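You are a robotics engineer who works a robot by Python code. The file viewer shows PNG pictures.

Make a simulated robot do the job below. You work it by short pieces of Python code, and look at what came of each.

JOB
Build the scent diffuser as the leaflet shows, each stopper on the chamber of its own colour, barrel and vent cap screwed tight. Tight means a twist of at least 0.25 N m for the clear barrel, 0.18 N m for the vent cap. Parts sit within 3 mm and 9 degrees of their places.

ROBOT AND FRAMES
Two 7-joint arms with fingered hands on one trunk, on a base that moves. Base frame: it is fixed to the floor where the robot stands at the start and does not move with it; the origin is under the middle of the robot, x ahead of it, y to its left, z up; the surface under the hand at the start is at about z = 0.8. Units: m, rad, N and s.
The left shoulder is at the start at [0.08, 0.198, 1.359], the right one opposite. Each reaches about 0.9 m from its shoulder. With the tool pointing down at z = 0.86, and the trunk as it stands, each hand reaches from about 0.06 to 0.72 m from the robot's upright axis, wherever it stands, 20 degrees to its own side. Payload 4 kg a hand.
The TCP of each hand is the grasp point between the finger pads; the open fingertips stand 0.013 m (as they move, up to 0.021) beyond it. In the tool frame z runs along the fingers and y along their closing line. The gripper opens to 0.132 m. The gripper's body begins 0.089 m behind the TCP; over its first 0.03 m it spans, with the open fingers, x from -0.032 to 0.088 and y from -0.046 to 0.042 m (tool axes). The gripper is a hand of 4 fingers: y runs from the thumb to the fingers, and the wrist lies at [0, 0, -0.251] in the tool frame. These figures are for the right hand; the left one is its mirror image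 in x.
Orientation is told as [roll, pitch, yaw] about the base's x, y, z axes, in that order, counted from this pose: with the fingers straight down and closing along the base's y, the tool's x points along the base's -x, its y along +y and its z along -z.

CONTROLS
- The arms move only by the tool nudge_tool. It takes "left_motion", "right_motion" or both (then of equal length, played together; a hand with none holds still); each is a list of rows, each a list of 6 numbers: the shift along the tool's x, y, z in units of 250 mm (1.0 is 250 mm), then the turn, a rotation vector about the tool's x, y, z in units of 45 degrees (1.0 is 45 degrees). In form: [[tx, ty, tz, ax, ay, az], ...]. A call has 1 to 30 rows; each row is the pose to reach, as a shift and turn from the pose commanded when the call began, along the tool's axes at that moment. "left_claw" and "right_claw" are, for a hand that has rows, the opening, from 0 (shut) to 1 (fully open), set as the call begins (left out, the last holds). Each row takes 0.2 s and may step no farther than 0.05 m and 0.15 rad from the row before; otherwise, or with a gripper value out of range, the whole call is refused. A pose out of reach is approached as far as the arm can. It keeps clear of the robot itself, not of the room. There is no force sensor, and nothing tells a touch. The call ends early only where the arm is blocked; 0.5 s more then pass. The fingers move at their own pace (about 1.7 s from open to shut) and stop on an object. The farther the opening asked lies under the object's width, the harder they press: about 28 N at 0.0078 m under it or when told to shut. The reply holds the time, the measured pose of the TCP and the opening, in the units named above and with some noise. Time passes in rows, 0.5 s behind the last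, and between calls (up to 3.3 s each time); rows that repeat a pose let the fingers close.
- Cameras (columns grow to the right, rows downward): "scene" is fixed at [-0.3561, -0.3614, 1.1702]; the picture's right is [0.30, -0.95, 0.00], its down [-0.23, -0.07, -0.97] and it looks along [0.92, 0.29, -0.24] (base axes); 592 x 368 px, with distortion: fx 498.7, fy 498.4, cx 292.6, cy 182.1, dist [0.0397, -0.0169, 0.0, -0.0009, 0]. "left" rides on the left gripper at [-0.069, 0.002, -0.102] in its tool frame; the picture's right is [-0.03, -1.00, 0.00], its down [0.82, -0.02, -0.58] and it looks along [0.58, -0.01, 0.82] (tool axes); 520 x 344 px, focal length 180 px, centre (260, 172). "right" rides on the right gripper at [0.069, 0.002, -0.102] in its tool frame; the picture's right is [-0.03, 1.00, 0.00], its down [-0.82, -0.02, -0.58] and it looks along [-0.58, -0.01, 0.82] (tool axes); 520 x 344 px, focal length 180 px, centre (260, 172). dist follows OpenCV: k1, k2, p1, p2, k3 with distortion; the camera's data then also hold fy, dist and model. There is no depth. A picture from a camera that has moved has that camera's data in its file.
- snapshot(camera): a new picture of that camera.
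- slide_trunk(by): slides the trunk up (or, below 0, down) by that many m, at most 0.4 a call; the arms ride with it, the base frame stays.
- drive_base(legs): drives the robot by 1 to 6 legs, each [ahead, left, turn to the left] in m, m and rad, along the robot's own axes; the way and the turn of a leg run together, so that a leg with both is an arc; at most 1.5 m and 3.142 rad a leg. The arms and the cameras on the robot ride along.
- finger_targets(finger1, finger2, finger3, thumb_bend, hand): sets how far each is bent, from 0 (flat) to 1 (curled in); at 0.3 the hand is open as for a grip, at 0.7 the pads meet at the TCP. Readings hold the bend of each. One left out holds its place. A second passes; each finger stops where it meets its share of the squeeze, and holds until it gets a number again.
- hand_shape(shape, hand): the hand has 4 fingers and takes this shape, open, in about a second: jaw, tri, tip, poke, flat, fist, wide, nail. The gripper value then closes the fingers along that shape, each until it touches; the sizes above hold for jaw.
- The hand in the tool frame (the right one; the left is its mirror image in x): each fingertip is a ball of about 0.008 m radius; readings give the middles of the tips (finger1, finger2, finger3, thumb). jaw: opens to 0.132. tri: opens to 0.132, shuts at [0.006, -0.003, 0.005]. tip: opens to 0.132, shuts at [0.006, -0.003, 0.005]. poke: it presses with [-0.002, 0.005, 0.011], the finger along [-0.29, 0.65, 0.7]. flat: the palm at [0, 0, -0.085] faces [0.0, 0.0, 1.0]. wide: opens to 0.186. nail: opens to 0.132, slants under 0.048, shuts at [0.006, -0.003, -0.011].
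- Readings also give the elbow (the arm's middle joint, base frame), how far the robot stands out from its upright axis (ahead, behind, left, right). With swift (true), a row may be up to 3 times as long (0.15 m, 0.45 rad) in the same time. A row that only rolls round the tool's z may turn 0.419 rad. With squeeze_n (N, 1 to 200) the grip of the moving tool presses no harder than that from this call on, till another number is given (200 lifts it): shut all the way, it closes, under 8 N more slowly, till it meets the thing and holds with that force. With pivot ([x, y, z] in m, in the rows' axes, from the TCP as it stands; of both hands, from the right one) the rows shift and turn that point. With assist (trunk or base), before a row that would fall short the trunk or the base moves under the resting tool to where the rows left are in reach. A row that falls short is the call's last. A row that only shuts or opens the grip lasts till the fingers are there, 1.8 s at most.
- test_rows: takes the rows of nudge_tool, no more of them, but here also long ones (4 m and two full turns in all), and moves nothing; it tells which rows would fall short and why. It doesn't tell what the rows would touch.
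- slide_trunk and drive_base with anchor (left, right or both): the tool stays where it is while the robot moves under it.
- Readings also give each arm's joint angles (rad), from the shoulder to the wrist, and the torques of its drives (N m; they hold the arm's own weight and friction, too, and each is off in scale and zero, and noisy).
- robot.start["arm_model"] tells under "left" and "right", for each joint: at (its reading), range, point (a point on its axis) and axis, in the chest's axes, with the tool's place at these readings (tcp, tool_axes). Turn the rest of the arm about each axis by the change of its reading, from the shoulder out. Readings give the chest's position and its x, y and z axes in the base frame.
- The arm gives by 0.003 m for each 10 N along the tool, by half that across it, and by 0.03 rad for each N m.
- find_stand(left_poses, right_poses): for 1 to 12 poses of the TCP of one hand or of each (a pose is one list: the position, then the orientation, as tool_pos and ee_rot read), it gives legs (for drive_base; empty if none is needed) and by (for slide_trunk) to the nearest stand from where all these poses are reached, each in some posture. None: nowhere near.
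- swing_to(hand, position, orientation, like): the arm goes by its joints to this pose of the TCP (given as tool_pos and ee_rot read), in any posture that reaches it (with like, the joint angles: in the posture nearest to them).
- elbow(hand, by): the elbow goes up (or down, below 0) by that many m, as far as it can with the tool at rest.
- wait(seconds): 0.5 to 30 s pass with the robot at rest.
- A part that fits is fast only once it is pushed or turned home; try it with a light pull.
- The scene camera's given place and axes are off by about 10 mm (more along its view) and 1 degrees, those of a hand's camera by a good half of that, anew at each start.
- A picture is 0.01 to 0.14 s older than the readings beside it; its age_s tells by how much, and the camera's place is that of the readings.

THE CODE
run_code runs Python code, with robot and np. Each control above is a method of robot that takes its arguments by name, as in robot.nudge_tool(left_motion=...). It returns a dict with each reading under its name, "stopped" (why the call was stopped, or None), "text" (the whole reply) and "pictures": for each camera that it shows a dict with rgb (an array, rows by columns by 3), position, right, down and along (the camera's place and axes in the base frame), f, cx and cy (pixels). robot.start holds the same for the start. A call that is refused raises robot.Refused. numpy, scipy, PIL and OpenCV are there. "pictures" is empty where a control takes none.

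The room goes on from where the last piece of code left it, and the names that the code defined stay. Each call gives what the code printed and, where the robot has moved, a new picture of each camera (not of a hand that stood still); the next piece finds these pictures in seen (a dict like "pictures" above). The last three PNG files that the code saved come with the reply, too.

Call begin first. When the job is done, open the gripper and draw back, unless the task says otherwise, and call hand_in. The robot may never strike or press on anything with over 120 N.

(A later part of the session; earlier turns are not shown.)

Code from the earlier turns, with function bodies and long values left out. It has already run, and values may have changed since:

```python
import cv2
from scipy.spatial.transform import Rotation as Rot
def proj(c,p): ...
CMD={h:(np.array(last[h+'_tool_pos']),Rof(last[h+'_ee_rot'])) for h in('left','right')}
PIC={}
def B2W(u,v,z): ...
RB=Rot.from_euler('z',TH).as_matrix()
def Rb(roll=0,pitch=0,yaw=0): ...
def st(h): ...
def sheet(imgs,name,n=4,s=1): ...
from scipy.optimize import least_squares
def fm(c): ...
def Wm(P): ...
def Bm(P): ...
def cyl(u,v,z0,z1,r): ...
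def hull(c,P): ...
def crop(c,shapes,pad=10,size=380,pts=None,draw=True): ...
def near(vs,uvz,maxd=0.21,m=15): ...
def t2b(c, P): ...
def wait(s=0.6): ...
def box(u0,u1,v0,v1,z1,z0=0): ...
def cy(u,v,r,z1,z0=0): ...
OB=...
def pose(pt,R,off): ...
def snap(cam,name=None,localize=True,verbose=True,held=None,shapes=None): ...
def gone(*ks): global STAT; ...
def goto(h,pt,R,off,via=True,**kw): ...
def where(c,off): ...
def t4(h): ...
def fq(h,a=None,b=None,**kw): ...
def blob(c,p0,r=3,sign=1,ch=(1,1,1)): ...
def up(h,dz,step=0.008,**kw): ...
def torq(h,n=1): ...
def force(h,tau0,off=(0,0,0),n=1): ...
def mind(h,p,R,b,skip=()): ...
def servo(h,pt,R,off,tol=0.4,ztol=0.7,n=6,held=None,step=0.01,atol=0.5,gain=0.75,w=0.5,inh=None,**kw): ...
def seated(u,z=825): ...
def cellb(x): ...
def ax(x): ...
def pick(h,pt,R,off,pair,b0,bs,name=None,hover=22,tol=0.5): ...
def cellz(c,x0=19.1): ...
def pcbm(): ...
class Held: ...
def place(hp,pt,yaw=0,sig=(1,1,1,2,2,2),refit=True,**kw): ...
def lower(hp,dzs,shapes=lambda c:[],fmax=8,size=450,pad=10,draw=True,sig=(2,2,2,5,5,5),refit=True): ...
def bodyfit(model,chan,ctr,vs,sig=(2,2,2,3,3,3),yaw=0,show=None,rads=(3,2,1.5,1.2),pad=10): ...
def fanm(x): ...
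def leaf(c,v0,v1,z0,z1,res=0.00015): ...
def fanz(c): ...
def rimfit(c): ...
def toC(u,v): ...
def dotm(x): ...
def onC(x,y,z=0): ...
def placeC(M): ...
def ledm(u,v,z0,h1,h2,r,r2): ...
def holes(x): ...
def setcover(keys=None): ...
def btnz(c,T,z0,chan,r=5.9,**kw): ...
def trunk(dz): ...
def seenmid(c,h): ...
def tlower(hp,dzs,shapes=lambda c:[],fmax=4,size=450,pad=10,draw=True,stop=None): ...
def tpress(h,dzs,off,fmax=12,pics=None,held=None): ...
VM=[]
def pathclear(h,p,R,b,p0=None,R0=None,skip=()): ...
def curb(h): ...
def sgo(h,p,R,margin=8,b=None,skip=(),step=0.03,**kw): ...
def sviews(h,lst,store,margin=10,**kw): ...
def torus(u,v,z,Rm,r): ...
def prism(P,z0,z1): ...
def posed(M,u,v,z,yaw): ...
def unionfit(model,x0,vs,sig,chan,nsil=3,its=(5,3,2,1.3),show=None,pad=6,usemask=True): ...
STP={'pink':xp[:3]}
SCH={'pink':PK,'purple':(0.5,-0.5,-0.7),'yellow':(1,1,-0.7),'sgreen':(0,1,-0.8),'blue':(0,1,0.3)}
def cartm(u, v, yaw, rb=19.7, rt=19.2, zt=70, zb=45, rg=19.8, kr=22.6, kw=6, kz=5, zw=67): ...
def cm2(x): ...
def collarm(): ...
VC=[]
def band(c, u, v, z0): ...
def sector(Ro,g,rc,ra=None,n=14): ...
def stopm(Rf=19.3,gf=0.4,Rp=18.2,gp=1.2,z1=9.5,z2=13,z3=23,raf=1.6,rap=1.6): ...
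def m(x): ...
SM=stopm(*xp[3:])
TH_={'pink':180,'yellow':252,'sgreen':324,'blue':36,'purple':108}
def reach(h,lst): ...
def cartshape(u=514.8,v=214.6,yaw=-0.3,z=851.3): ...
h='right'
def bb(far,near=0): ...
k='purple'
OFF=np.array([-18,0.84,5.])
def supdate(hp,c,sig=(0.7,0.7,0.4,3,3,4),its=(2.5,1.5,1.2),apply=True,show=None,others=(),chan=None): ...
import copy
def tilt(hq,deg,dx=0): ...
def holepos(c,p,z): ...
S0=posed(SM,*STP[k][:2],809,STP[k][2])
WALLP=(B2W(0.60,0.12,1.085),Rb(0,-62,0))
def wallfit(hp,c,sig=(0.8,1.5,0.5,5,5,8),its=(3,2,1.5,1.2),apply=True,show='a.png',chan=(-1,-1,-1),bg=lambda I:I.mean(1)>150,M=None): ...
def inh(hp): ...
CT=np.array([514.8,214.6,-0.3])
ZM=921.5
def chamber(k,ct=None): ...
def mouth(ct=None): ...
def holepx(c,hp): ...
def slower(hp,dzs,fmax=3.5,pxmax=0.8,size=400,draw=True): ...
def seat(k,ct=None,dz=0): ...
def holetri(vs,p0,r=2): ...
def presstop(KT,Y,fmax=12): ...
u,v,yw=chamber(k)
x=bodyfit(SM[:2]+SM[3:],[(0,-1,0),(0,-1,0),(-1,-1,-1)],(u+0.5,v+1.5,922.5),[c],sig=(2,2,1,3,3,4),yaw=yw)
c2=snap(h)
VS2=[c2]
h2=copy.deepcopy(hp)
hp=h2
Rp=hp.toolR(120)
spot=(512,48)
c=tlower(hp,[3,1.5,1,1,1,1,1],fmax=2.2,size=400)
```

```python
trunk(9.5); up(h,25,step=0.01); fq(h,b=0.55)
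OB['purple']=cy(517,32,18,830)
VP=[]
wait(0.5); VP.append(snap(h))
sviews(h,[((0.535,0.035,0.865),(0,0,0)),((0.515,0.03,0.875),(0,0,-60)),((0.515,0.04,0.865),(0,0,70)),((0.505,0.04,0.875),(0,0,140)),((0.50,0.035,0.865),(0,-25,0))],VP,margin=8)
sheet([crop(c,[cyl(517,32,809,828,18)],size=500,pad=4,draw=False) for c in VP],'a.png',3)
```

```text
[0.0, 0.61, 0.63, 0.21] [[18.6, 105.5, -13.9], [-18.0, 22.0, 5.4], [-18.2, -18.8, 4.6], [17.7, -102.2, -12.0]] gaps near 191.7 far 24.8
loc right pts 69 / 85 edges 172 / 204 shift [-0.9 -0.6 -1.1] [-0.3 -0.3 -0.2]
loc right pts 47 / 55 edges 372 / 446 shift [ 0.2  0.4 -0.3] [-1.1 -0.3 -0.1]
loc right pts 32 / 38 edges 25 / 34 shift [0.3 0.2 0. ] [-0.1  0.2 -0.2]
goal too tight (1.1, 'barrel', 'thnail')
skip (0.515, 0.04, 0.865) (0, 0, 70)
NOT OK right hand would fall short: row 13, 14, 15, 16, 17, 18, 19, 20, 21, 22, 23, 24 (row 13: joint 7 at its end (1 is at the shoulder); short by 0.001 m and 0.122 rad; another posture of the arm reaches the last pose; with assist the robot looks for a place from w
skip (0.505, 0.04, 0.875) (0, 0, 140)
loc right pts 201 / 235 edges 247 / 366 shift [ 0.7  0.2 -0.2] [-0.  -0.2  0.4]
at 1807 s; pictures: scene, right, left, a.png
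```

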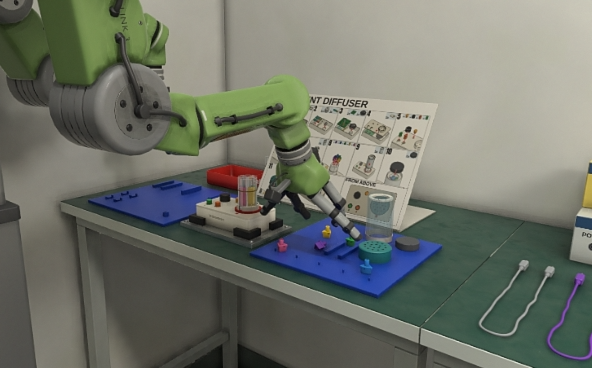

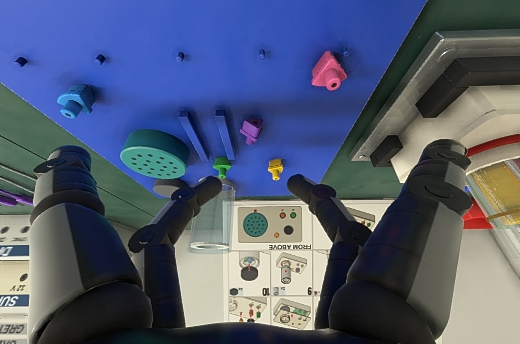

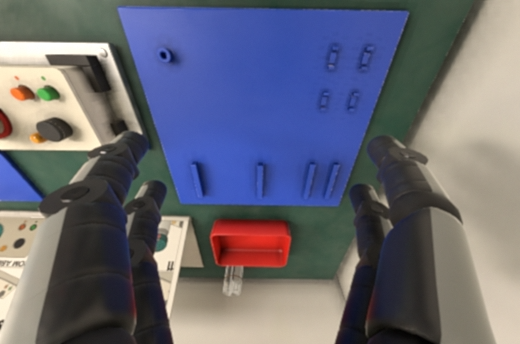

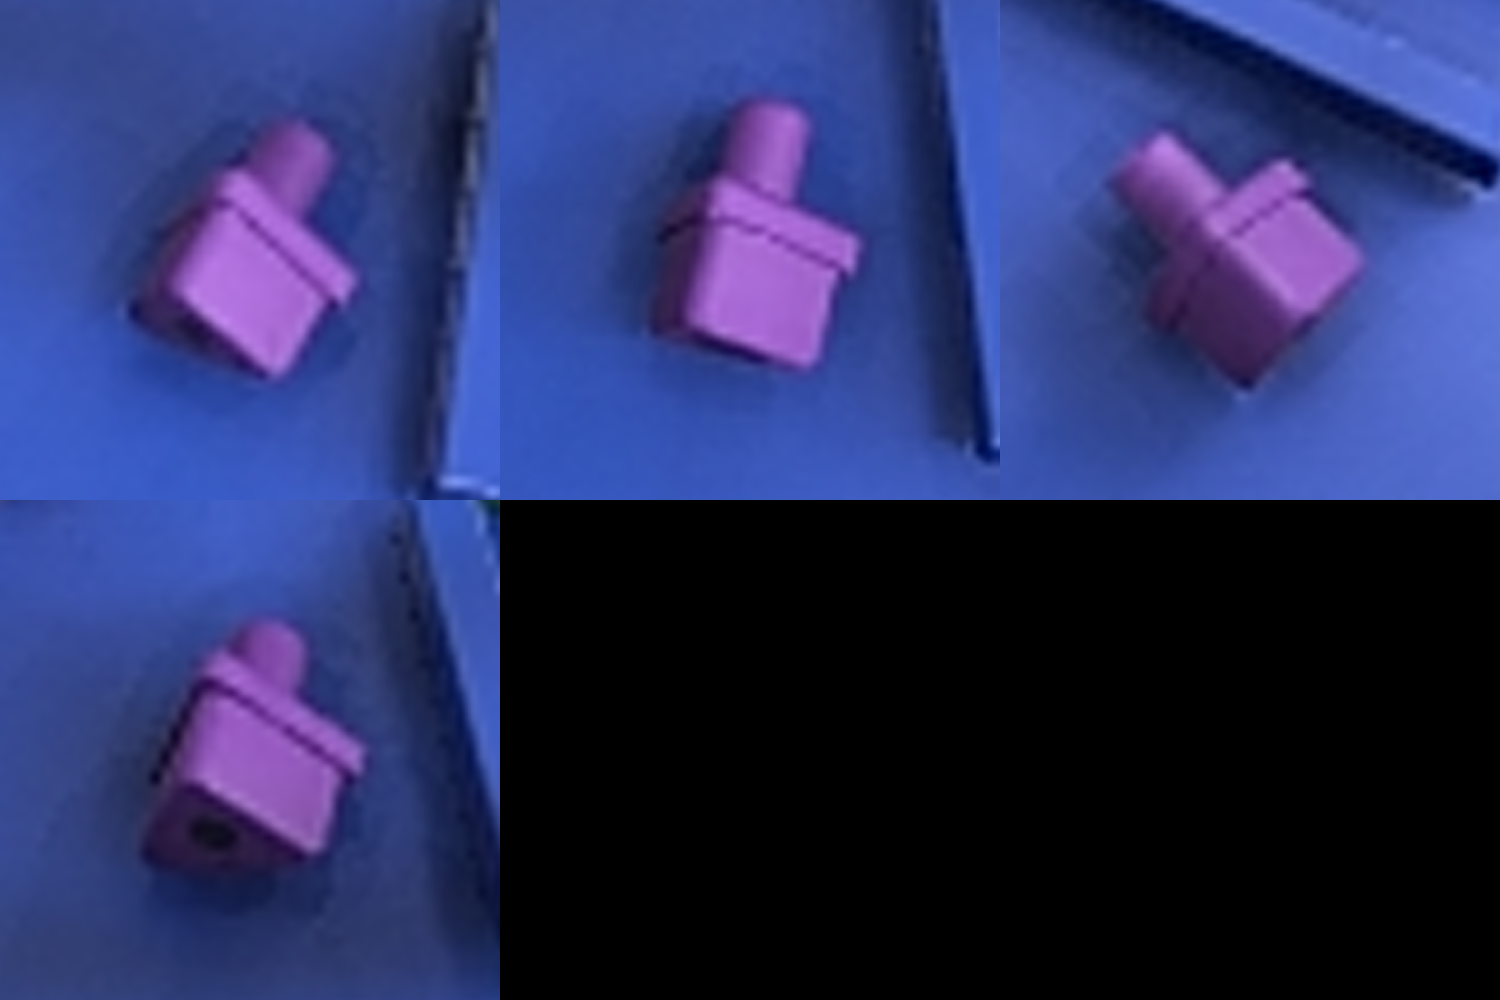

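```python
def lying(x):
    # x: foot u,v,z, azimuth of knob, elevation, lean
    Rm=Rot.from_euler('z',x[3],degrees=True)*Rot.from_euler('y',90-x[4],degrees=True)*Rot.from_euler('z',x[5],degrees=True)
    return [Rm.apply(P)+x[:3] for P in SM[:3]],Rm
best=None
x=unionfit(lambda x:lying(x)[0],[511,35,816,-22,6,-15],VP,[3,3,1.5,8,4,12],(1,-0.5,-0.2),its=(6,4,3,2,1.3),show='a.png')
LY=x; Rm=lying(x)[1]; print(Rm.apply([0,0,20])+x[:3],Rm.apply([1,0,0]), np.vstack(lying(x)[0]).min(0))
```

```text
fit [510.13  35.04 814.72 -17.51   4.14 -18.82] n 187 med 0.28
[529.1521  29.0335 816.163 ] [-0.032  -0.3282 -0.9441] [507.6749  20.3349 806.9652]
at 1807 s; pictures: a.png
```

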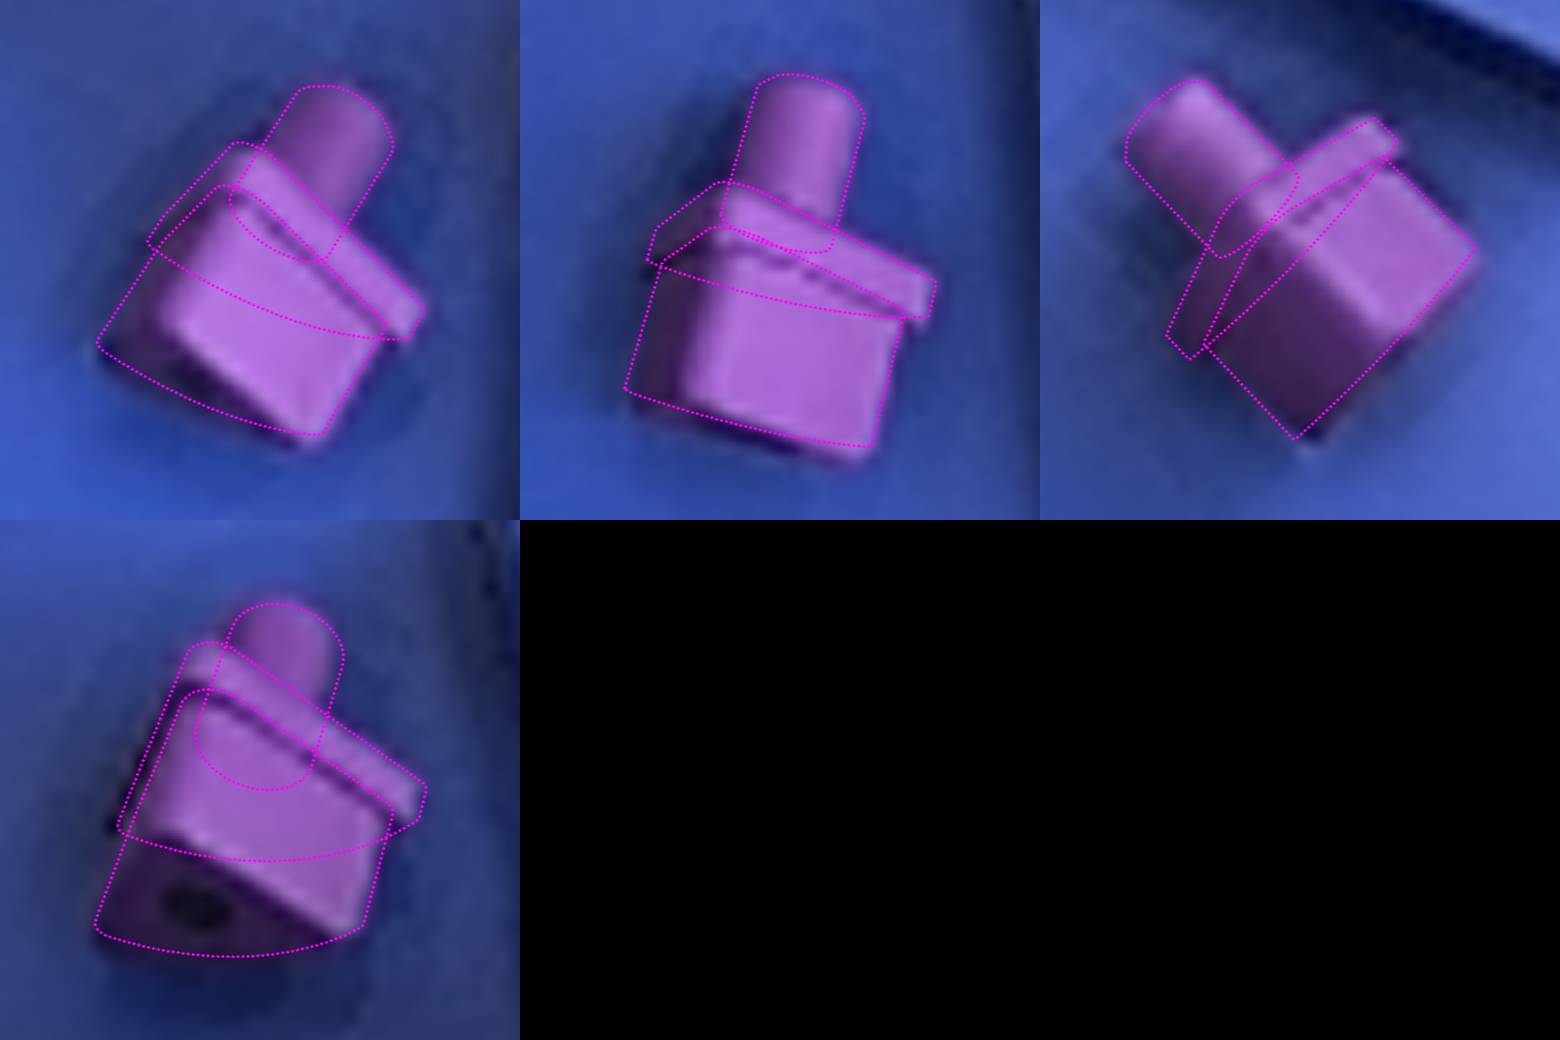

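```python
OB['purple']=box(506,534,19,46,826)
FILLED=[]
def cartfit(vs,ct0=None,free=False,show='b.png'):
    x0=np.r_[CT if ct0 is None else ct0,WZ,WR]; x=x0.copy()
    def P(x,kk):
        a=np.radians(TH_[kk]+x[2]); return np.array([x[0]+x[4]*np.cos(a),x[1]+x[4]*np.sin(a),x[3]])
    for it in range(2):
        obs=[]
        for c in vs:
            for kk in TH_:
                if kk in FILLED: continue
                p0=proj(c,Wm(P(x,kk)))
                if fm(c)[int(p0[1]),int(p0[0])]: continue
                I=c['rgb'].min(2,keepdims=True).repeat(3,2); q=blob({'rgb':I},p0,2,1)
                if np.all(np.isfinite(q)) and np.linalg.norm(q-p0)<2.2: obs.append((c,kk,q))
        sg=np.array([3,3,5,2 if free else 1e-3,1 if free else 1e-3])
        res=lambda x:np.concatenate([proj(c,Wm(P(x,kk)))-q for c,kk,q in obs]+[(x-x0)/sg*0.3])
        x=least_squares(res,x,loss='cauchy',f_scale=0.3,x_scale=sg,diff_step=1e-5).x
    r=res(x)[:-5].reshape(-1,2); print('cart',np.round(x,2),'n',len(obs),'med',np.round(np.median(np.linalg.norm(r,axis=1)),2))
    if show: sheet([crop(c,mouth(x[:3]),size=500,pad=6) for c in vs],show,min(3,len(vs)))
    return x
WZ,WR=918.2,11.5
x=cartfit([VC[i] for i in (0,1,3,4,5,6)],free=True,show=None); WZ,WR=x[3:]
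x=cartfit([VC[0],VC[4]],show=None)
x=cartfit(VS2[1:]); CT=x[:3]
for kk in ['pink','yellow','sgreen','blue']:
    print(kk,[(Y,round((Y+90-STP[kk][2]+90)%180-90),round((Y+TH_[kk]-STP[kk][2]+100)%360-100),*mind(h,*pose((*STP[kk][:2],831.2),Rb(0,0,Y),OFF),bb(0.645),skip=(kk,kk+'k','mat'))[:2]) for Y in range(-90,181,15)])
```

```text
cart [514.51 214.04  -0.21 917.98  11.6 ] n 30 med 0.42
cart [514.38 213.85  -0.44 917.98  11.6 ] n 10 med 0.41
cart [514.42 215.04   0.72 917.98  11.6 ] n 10 med 0.18
pink [(-90, -11, 79, 18.2, 'cart'), (-75, 4, 94, 19.1, 'fixR'), (-60, 19, 109, -0.6, 'cov'), (-45, 34, 124, -8.8, 'cov'), (-30, 49, 139, -8.8, 'cov'), (-15, 64, 154, 8.2, 'cov'), (0, 79, 169, 31.3, 'fixN'), (15, -86, 184, 31.8, 'purple'), (30, -71, 199, 24.1, 'railB'), (45, -56, 214, 20.4, 'railB'), (60, -41, 229, 20.2, 'railA'), (75, -26, 244, 22.6, 'purple'), (90, -11, 259, 12.9, 'yellowk'), (105, 4, -86, 15.6, 'yellowk'), (120, 19, -71, 37.1, 'yellow'), (135, 34, -56, 28.9, 'fixF'), (150, 49, -41, 8.8, 'cov'), (165, 64, -26, -8.8, 'cov'), (180, 79, -11, -8.8, 'cov')]
yellow [(-90, -75, 87, 12.8, 'pinkk'), (-75, -60, 102, 15.6, 'pinkk'), (-60, -45, 117, 18.1, 'purple'), (-45, -30, 132, 21.7, 'purple'), (-30, -15, 147, 20.5, 'railB'), (-15, 0, 162, 6.5, 'cov'), (0, 15, 177, 4.3, 'cov'), (15, 30, 192, 10.2, 'cap'), (30, 45, 207, 11.2, 'barrel'), (45, 60, 222, -16.0, 'barrel'), (60, 75, 237, -29.2, 'barrel'), (75, 90, 252, -6.8, 'barrel'), (90, -75, -93, 10.8, 'barrel'), (105, -60, -78, 17.2, 'purple'), (120, -45, -63, 19.1, 'purple'), (135, -30, -48, 10.2, 'cap'), (150, -15, -33, 10.2, 'cap'), (165, 0, -18, 7.3, 'barrel'), (180, 15, -3, -11.5, 'barrel')]
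sgreen [(-90, -3, 51, -3.3, 'barrel'), (-75, 12, 66, 5.9, 'railB'), (-60, 27, 81, 3.4, 'railB'), (-45, 42, 96, 0.3, 'railB'), (-30, 57, 111, -0.1, 'railB'), (-15, 72, 126, 2.9, 'railB'), (0, 87, 141, 5.6, 'railB'), (15, -78, 156, 3.4, 'railA'), (30, -63, 171, 0.1, 'railA'), (45, -48, 186, -0.1, 'railA'), (60, -33, 201, -8.1, 'barrel'), (75, -18, 216, -10.1, 'barrel'), (90, -3, 231, -23.1, 'barrel'), (105, 12, 246, -23.0, 'barrel'), (120, 27, -99, -13.3, 'barrel'), (135, 42, -84, -0.4, 'barrel'), (150, 57, -69, 0.1, 'railB'), (165, 72, -54, 3.3, 'railB'), (180, 87, -39, 5.6, 'barrel')]
blue [(-90, -16, 110, 10.9, 'cap'), (-75, -1, 125, 10.6, 'cap'), (-60, 14, 140, 11.3, 'cap'), (-45, 29, 155, 14.4, 'cap'), (-30, 44, 170, 16.3, 'purple'), (-15, 59, 185, 25.9, 'cap'), (0, 74, 200, 31.2, 'cap'), (15, 89, 215, 35.5, 'cap'), (30, -76, 230, 32.6, 'cap'), (45, -61, 245, 27.4, 'cap'), (60, -46, -100, 21.2, 'cap'), (75, -31, -85, 15.0, 'cap'), (90, -16, -70, 11.1, 'cap'), (105, -1, -55, 9.7, 'cap'), (120, 14, -40, 10.4, 'cap'), (135, 29, -25, 12.3, 'cap'), (150, 44, -10, 13.1, 'sgreenk'), (165, 59, 5, 20.2, 'railA'), (180, 74, 20, 15.8, 'purple')]
at 1807 s; pictures: b.png
```

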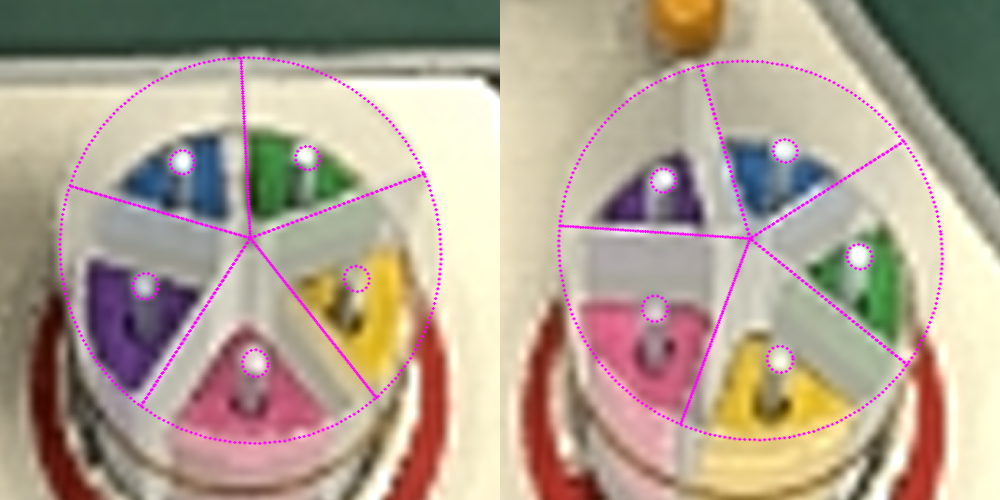

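```python
def hover(k,Y,Y0):
    fq(h,a=0,b=0.63); V=[]
    for yy,dz in ((Y0,60),((Y0+Y)/2,60),(Y,25)):
        p,R=pose((*STP[k][:2],831.2+dz),Rb(0,0,yy),OFF); r=sgo(h,p,R,margin=9)
        if r is None: print('skipped',yy); continue
        wait(0.6); V.append(snap(h))
    vs=V+near(VM,(*STP[k][:2],820))[:3]
    x=unionfit(lambda x:posed(SM,x[0],x[1],809,x[2]),STP[k],V[-1:],[2,2,5],SCH[k])
    x4=unionfit(lambda x:posed(SM,x[0],x[1],x[3],x[2]),np.r_[STP[k],809],vs,[2,2,5,2],SCH[k],show='a.png')
    print('hole',holetri(V,(*x4[:2],831.8)),'was',STP[k]); return x4,V
k='blue'; Y=105
up(h,50,step=0.03); sgo(h,B2W(0.50,0.0,0.93),Rb(0,0,0))
x4,V=hover(k,Y,0)
```

```text
[0.0, 0.63, 0.63, 0.27] [[18.6, 105.5, -13.9], [-18.4, 19.8, 6.3], [-18.0, -19.6, 6.1], [18.1, -98.4, -10.0]] gaps near 187.9 far 23.4
loc right pts 10 / 11 edges 23 / 32 shift [ 0.5  0.7 -0.1] [-0.3  0.3 -0.2]
loc right pts 5 / 10 edges 16 / 16 shift [-0.1  0.3 -0.1] [ 0.1  0.3 -0.2]
loc right pts 23 / 27 edges 54 / 62 shift [0.7 0.8 0.2] [-0.1 -0.2  0.1]
fit [479.11 -89.89 193.76] n 29 med 0.13
fit [479.5  -90.03 195.08 809.32] n 214 med 0.24
hole [479.2786 -90.1269 832.2008] was [479.448  -90.0003 195.5655]
at 1818 s; pictures: scene, right, a.png
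```

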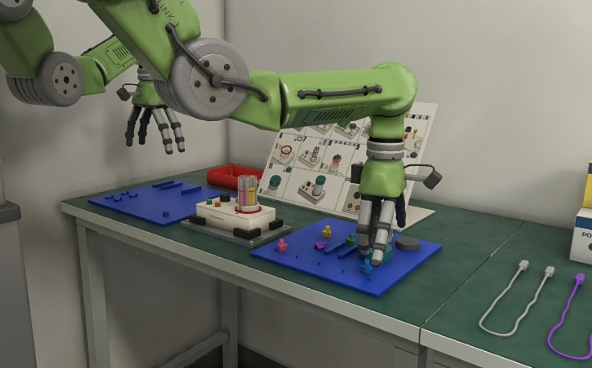

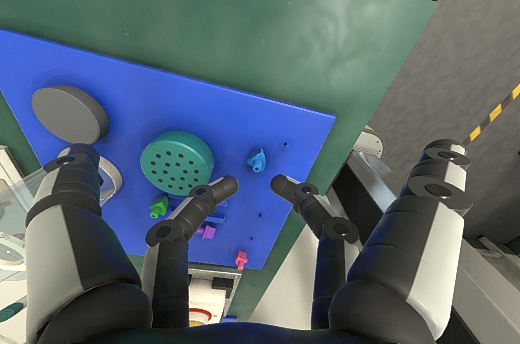

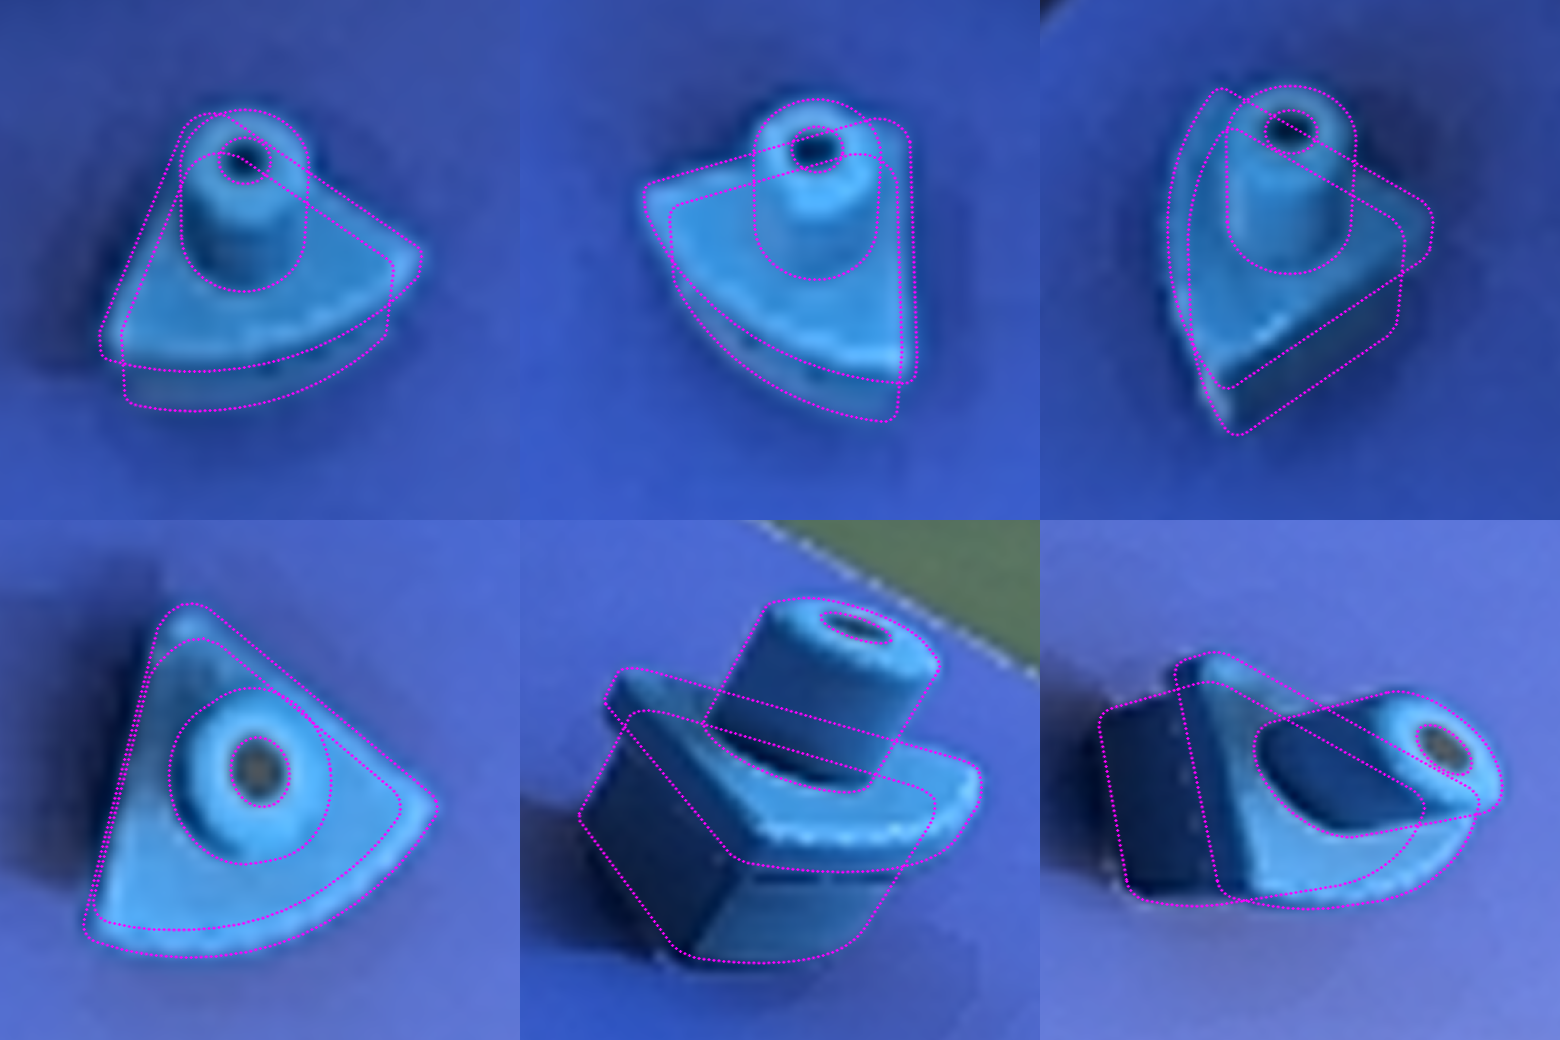

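```python
def centre(pt,R,off,tolx=0.4,toly=0.7,tolz=0.45,n=14,held=None,label=''):
    goto(h,pt,R,off,step=0.005)
    for i in range(n):
        wait(0.5); c=snap(h,verbose=False,held=held); e=where(c,off)-np.array(pt); et=R.T@RB@e
        good=abs(et[0])<tolx and abs(et[1])<toly and abs(et[2])<tolz
        print('  e(tool)',np.round(et,2),end=';')
        if good or i==n-1 or np.abs(e).max()>5: break
        CMD[h]=pose(np.array(pt)+e*(0.7 if np.abs(e).max()<1.5 else 0.9),R,off); goto(h,pt,R,off,step=0.005)
    CMD[h]=pose(np.array(pt)+e,R,off); c['good']=good; print(); return c
def pinch(k,Y,zp=831.2,bs=(0.66,0.67,0.684,0.69)):
    global S0
    R=Rb(0,0,Y); pt=(*STP[k][:2],zp); S0=posed(SM,*STP[k][:2],809.2,STP[k][2])
    fq(h,b=0.645)
    servo(h,(pt[0],pt[1],pt[2]+10),R,OFF,tol=1.0,ztol=1.0,n=3)
    c=centre(pt,R,OFF); ims=[crop(c,S0,size=500,pad=10)]
    if not c['good']: sheet(ims,'a.png',1); return None
    hp=Held(h,SM,SCH[k],c,(*STP[k][:2],809.2),yaw=STP[k][2]); gone(k,k+'k')
    for b in bs:
        fq(h,b=b); c=snap(h,verbose=False); ims.append(crop(c,S0,size=500,pad=10))
    trunk(4); wait(0.8); c=snap(h,held=hp.mask()); hp.state(c); t4(h)
    ims.append(crop(c,[t2b(c,P) for P in hp.pts()],size=500,pad=10)); sheet(ims,'a.png',3); return hp
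STP[k]=np.array([479.35,-90.03,195.0])
hp=pinch(k,Y)
```

```text
[0.0, 0.64, 0.64, 0.29] [[18.6, 105.5, -13.9], [-18.3, 17.9, 4.4], [-17.5, -17.3, 6.3], [18.1, -98.4, -10.0]] gaps near 187.9 far 19.3
  servo err [ 1.82 -1.18  0.02] [-0.15  0.12  0.22]
  servo err [ 0.28  0.06 -0.27] [-0.16  0.12  0.22]
  e(tool) [ 0.03  0.42 -0.02];
    [0.0, 0.66, 0.66, 0.13] [[18.6, 105.5, -13.9], [-17.7, 14.8, 5.2], [-18.2, -15.0, 5.8], [18.0, -100.3, -9.3]] gaps near 189.9 far 13.8
    [0.0, 0.67, 0.67, 0.15] [[18.6, 105.5, -13.9], [-18.3, 12.6, 5.1], [-18.4, -13.7, 5.1], [18.5, -104.4, -13.9]] gaps near 193.9 far 10.3
    [0.0, 0.68, 0.68, 0.15] [[18.6, 105.5, -13.9], [-17.8, 11.4, 4.8], [-18.3, -12.3, 6.0], [18.5, -104.4, -13.9]] gaps near 193.9 far 7.7
    [0.0, 0.68, 0.69, 0.15] [[18.6, 105.5, -13.9], [-18.2, 10.6, 5.4], [-18.7, -9.1, 4.4], [18.5, -104.4, -13.9]] gaps near 193.9 far 3.7
loc right pts 26 / 27 edges 5 / 16 shift [0.2 1.  0.6] [-0.3 -0.  -0.1]
part at [479.62 -90.   812.14] rot [   0.03   -0.   -164.96]
    [0.0, 0.69, 0.69, 0.16] [[18.6, 105.5, -13.9], [-18.2, 10.6, 5.4], [-18.7, -9.1, 4.4], [18.5, -104.4, -13.9]] gaps near 193.9 far 3.7
at 1828 s; pictures: scene, right, a.png
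```

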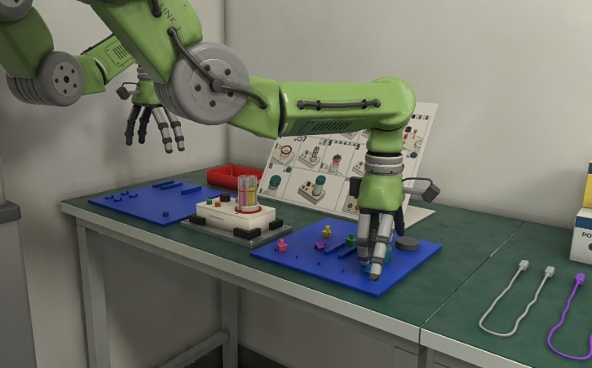

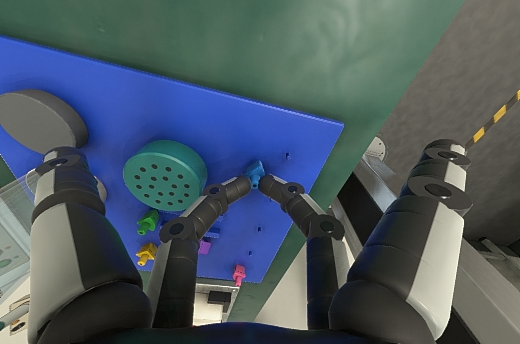

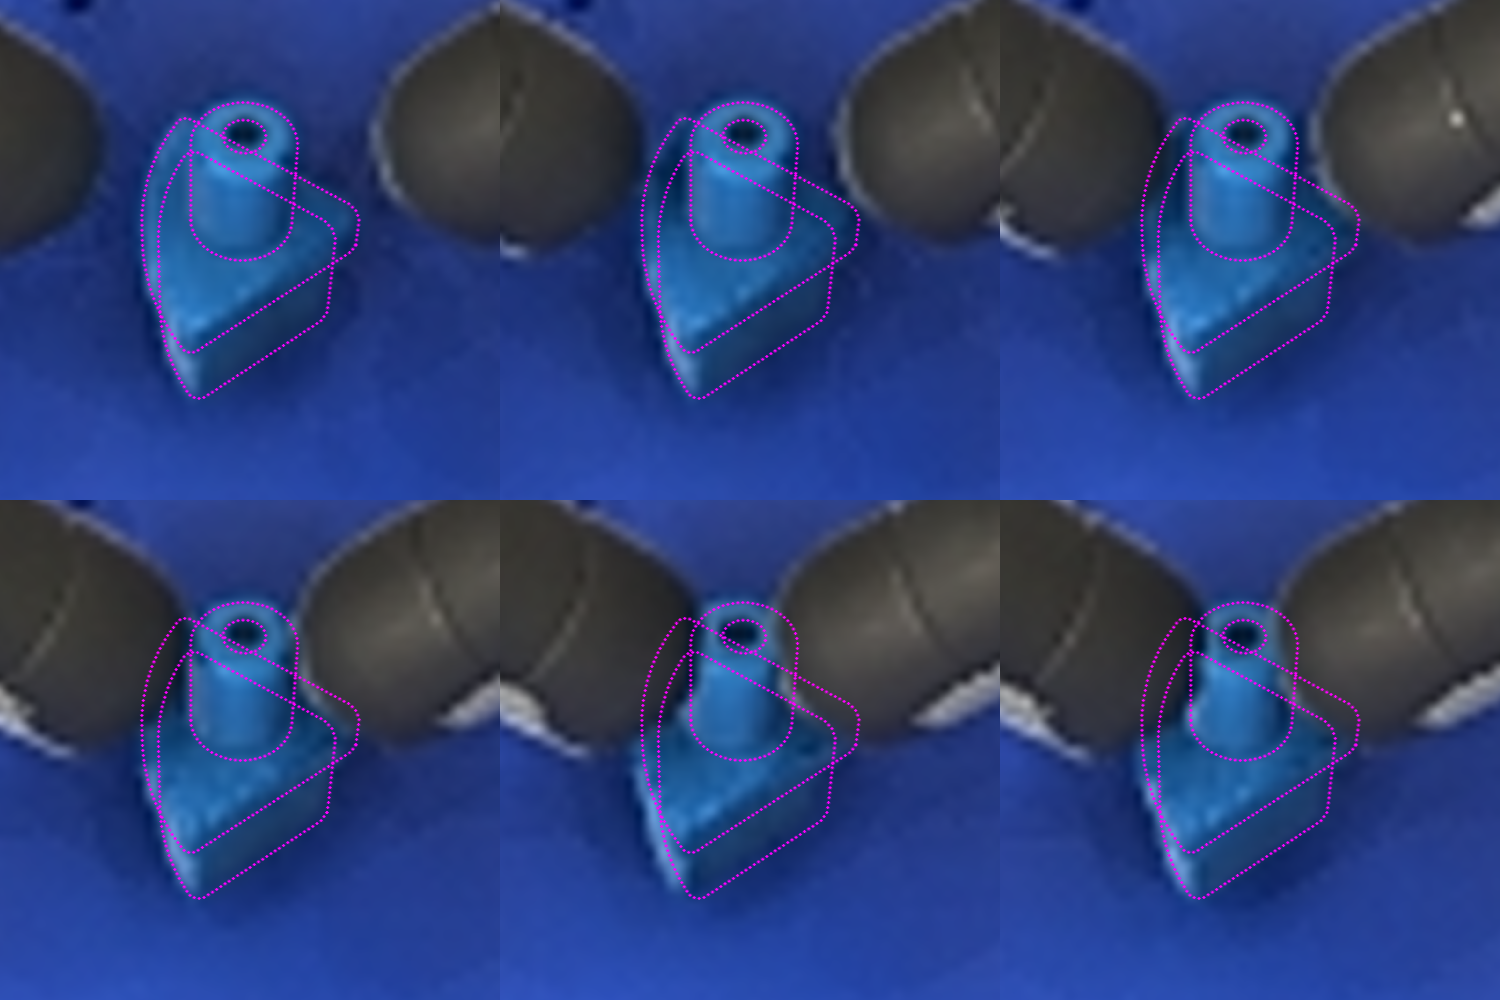

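```python
def towall(hp,chan=(-1,-1,-1),bg=lambda I:I.mean(1)>150):
    up(h,30,step=0.008); trunk(-4); up(h,100,step=0.025)
    sgo(h,B2W(0.53,0.08,0.985),Rb(0,0,0),margin=20,step=0.025,astep=0.09)
    sgo(h,*WALLP,margin=25,step=0.025,astep=0.09); wait(0.6); t4(h)
    c=snap(h,localize=False); inh(hp); x=wallfit(hp,c,sig=(0.7,1.5,0.4,4,4,8),show='b.png',chan=chan,bg=bg); inh(hp); PIC['wall']=c; return x
def tohover(hp,k,dz=9):
    u,v,yw=chamber(k); Rp=hp.toolR(yw); ty=np.degrees(Rot.from_matrix(Rp@Rb(0,0,0).T).as_rotvec()[2]); ty=(ty+100)%360-100
    sgo(h,B2W(0.53,0.20,0.995),Rb(0,0,0),margin=25,step=0.025,astep=0.09); wait(0.6); V=[snap(h,held=hp.mask())]
    if abs(ty)>90: sgo(h,B2W(0.515,0.225,0.995),Rb(0,0,ty/2),margin=25,step=0.025,astep=0.09); wait(0.6); V.append(snap(h,held=hp.mask()))
    p,_=pose((u,v,ZM+35),Rp,hp.o); r=sgo(h,p,Rp,margin=15,step=0.02,astep=0.09); st(h)
    c=servo(h,(u,v,ZM+dz+8),Rp,hp.o,held=hp.mask(),tol=1,ztol=1,n=2,gain=0.8); V.append(c)
    return V
def showh(c,hp,name='a.png',ct=None):
    sheet([crop(c,[t2b(c,P) for P in hp.pts()]+mouth(ct),size=750,pad=6,draw=d) for d in (False,True)],name,2)
x=towall(hp)
if np.abs(x[[0,2]]).max()<1.5:
    V=tohover(hp,k); cartfit(V,show='c.png'); showh(V[-1],hp)
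```

```text
[0.0, 0.69, 0.69, 0.16] [[18.6, 105.5, -13.9], [-18.2, 10.6, 5.4], [-18.7, -9.1, 4.4], [18.5, -104.4, -13.9]] gaps near 193.9 far 3.7
foot [-18.07   0.38  27.01] knob top [-18.03   0.43   4.21] rot(level tool) [-0.13 -0.1  89.84]
fit [-0.35  0.34 -0.09  0.55  1.19  3.47] n 43 med 0.15
foot [-17.73   0.03  27.1 ] knob top [-17.89   0.55   4.31] rot(level tool) [-1.33  0.42 93.32]
loc right pts 182 / 206 edges 238 / 287 shift [0.7 0.5 0.6] [-0.9  0.3 -0.4]
right uvz [0.5128 0.2359 0.983 ] rpy [  1.1  -0.8 -56.3] w 0.1942 err mm [-0.4 -0.6 -0.5] deg [-0.4 -0.   0.2] q [-0.55  0.1   0.36  1.6   1.94  2.75  1.9 ]
  servo err [-2.76 -0.34 -1.29] [-0.37  0.02  0.28]
  servo err [ 0.79 -0.22  0.31] [-0.36  0.03  0.29]
cart [514.65 215.     0.72 917.98  11.6 ] n 9 med 0.22
at 1849 s; pictures: scene, right, left, b.png, c.png, a.png
```

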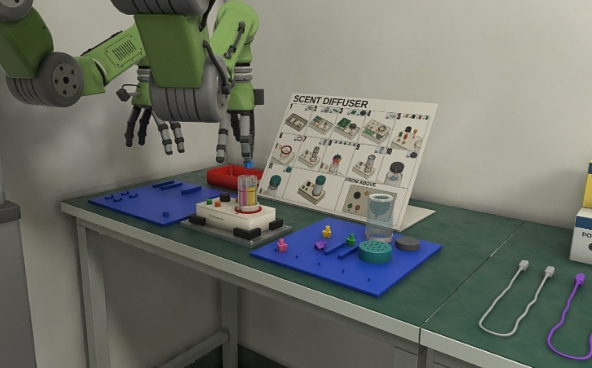

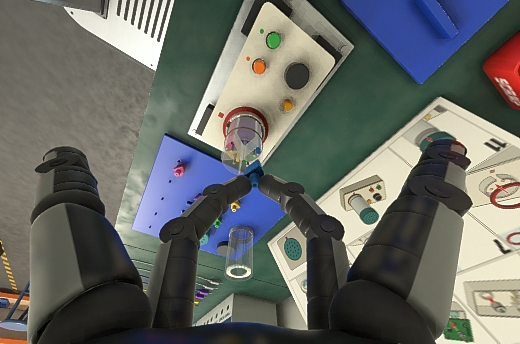

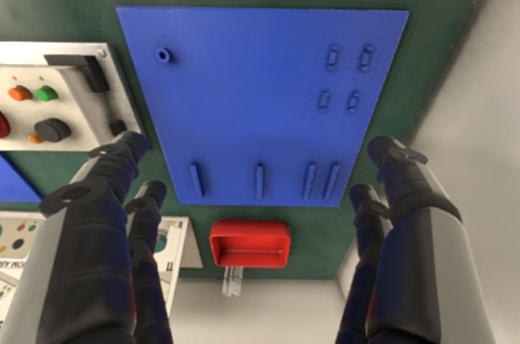

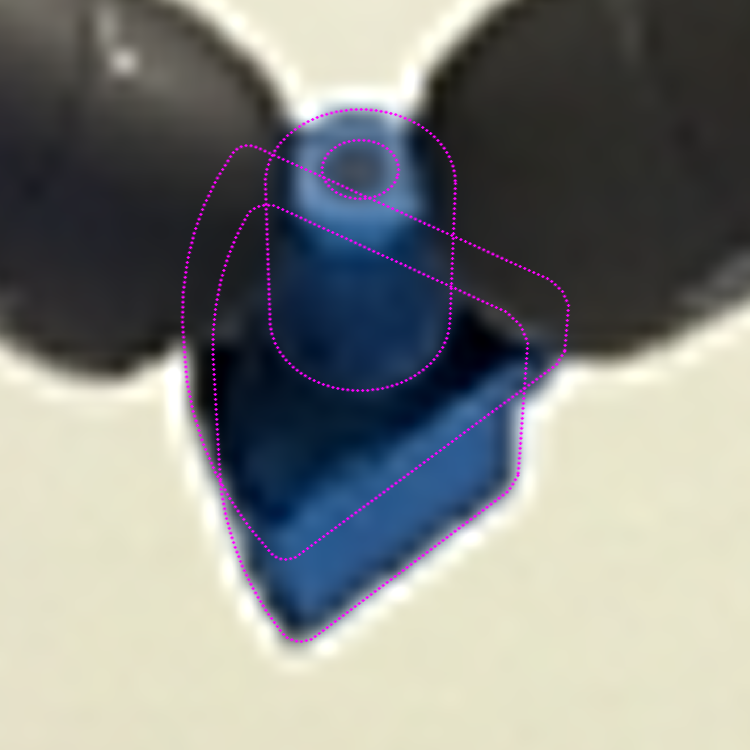

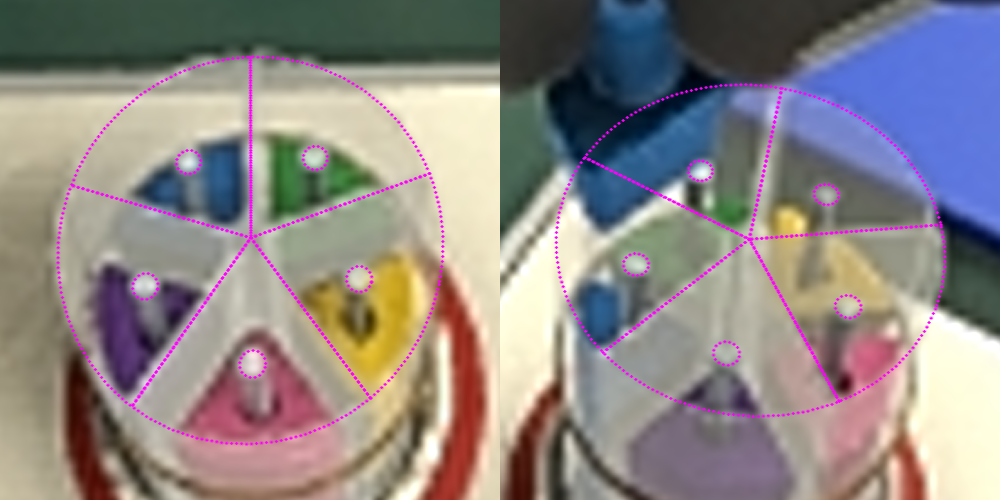

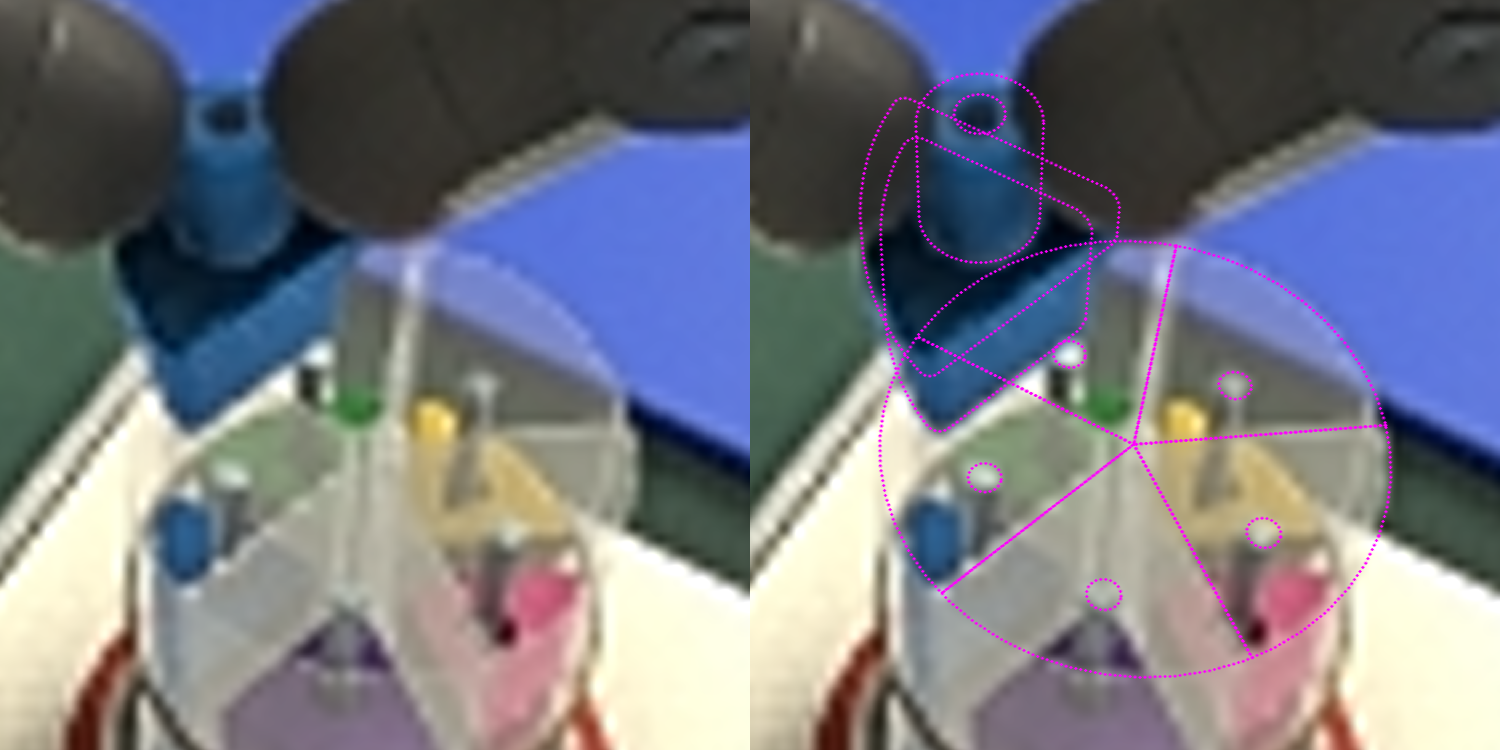

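```python
CT=np.array([514.7,215.0,0.7])
def slower(hp,zend,fmax=3.0,dmax=5,size=400,step=1.2):
    h=hp.h; tau0=torq(h,2); ims=[]; c=snap(h,verbose=False,held=hp.mask())
    m=np.zeros((344,520),np.uint8)
    for P in (hp.pts()[0],hp.pts()[2]): cv2.fillConvexPoly(m,np.round(hull(c,t2b(c,P))).astype(np.int32),1)
    m=cv2.erode(m,np.ones((3,3),np.uint8))>0; I0=c['rgb'].astype(float)[m]; tot=0
    for i in range(14):
        z=where(c,hp.o)[2]
        if z<zend+0.4: break
        dz=min(step,z-zend) if z<ZM+2.2 else z-ZM-1.2
        r=trunk(-dz); tot+=dz; wait(0.5)
        c=snap(h,verbose=False,held=hp.mask()); F=force(h,tau0,hp.o); I=c['rgb'].astype(float)[m]; d=np.abs(I-I0).mean(); I0=I
        print('dz %.1f'%dz,'F',np.round(F,1),'chg %.1f'%d,end=' '); hp.state(c)
        S=[t2b(c,P) for P in hp.pts()]
        ims.append(crop(c,[S[0],S[1],S[3]]+mouth()[:1],size=size,pad=4))
        if np.linalg.norm(F)>fmax or r.get('stopped') or d>dmax: print('STOP'); break
    if ims: sheet(ims,'a.png',min(4,len(ims)))
    c['tot']=tot; return c
def insert(hp,k,depth=6.3,**kw):
    u,v,yw=chamber(k); Rp=hp.toolR(yw)
    c=centre((u,v,ZM+3),Rp,hp.o,tolx=0.3,toly=0.3,tolz=1.0,held=hp.mask(),n=20); hp.state(c); showh(c,hp,'b.png')
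    if c['good']: return slower(hp,ZM-depth,**kw)
c=insert(hp,k)
```

```text
e(tool) [-1.11  0.17  0.3 ];  e(tool) [-0.15  0.41 -0.04];  e(tool) [-0.14  0.37 -0.02];  e(tool) [-0.13 -0.38 -0.32];  e(tool) [ 0.97 -0.02 -0.73];  e(tool) [-0.    0.37 -0.04];  e(tool) [-0.95 -0.32  0.64];  e(tool) [ 0.03 -0.07  0.33];
part at [523.85 221.86 924.17] rot [-0.3   0.2  36.99]
dz 1.4 F [-0.1 -0.1  0.7] chg 2.6 part at [523.57 221.66 922.93] rot [-0.28  0.23 36.99]
dz 1.2 F [ 0.9  0.6 -1.7] chg 13.6 part at [523.74 221.81 922.04] rot [-0.29  0.21 36.99]
STOP
at 1860 s; pictures: scene, right, b.png, a.png
```

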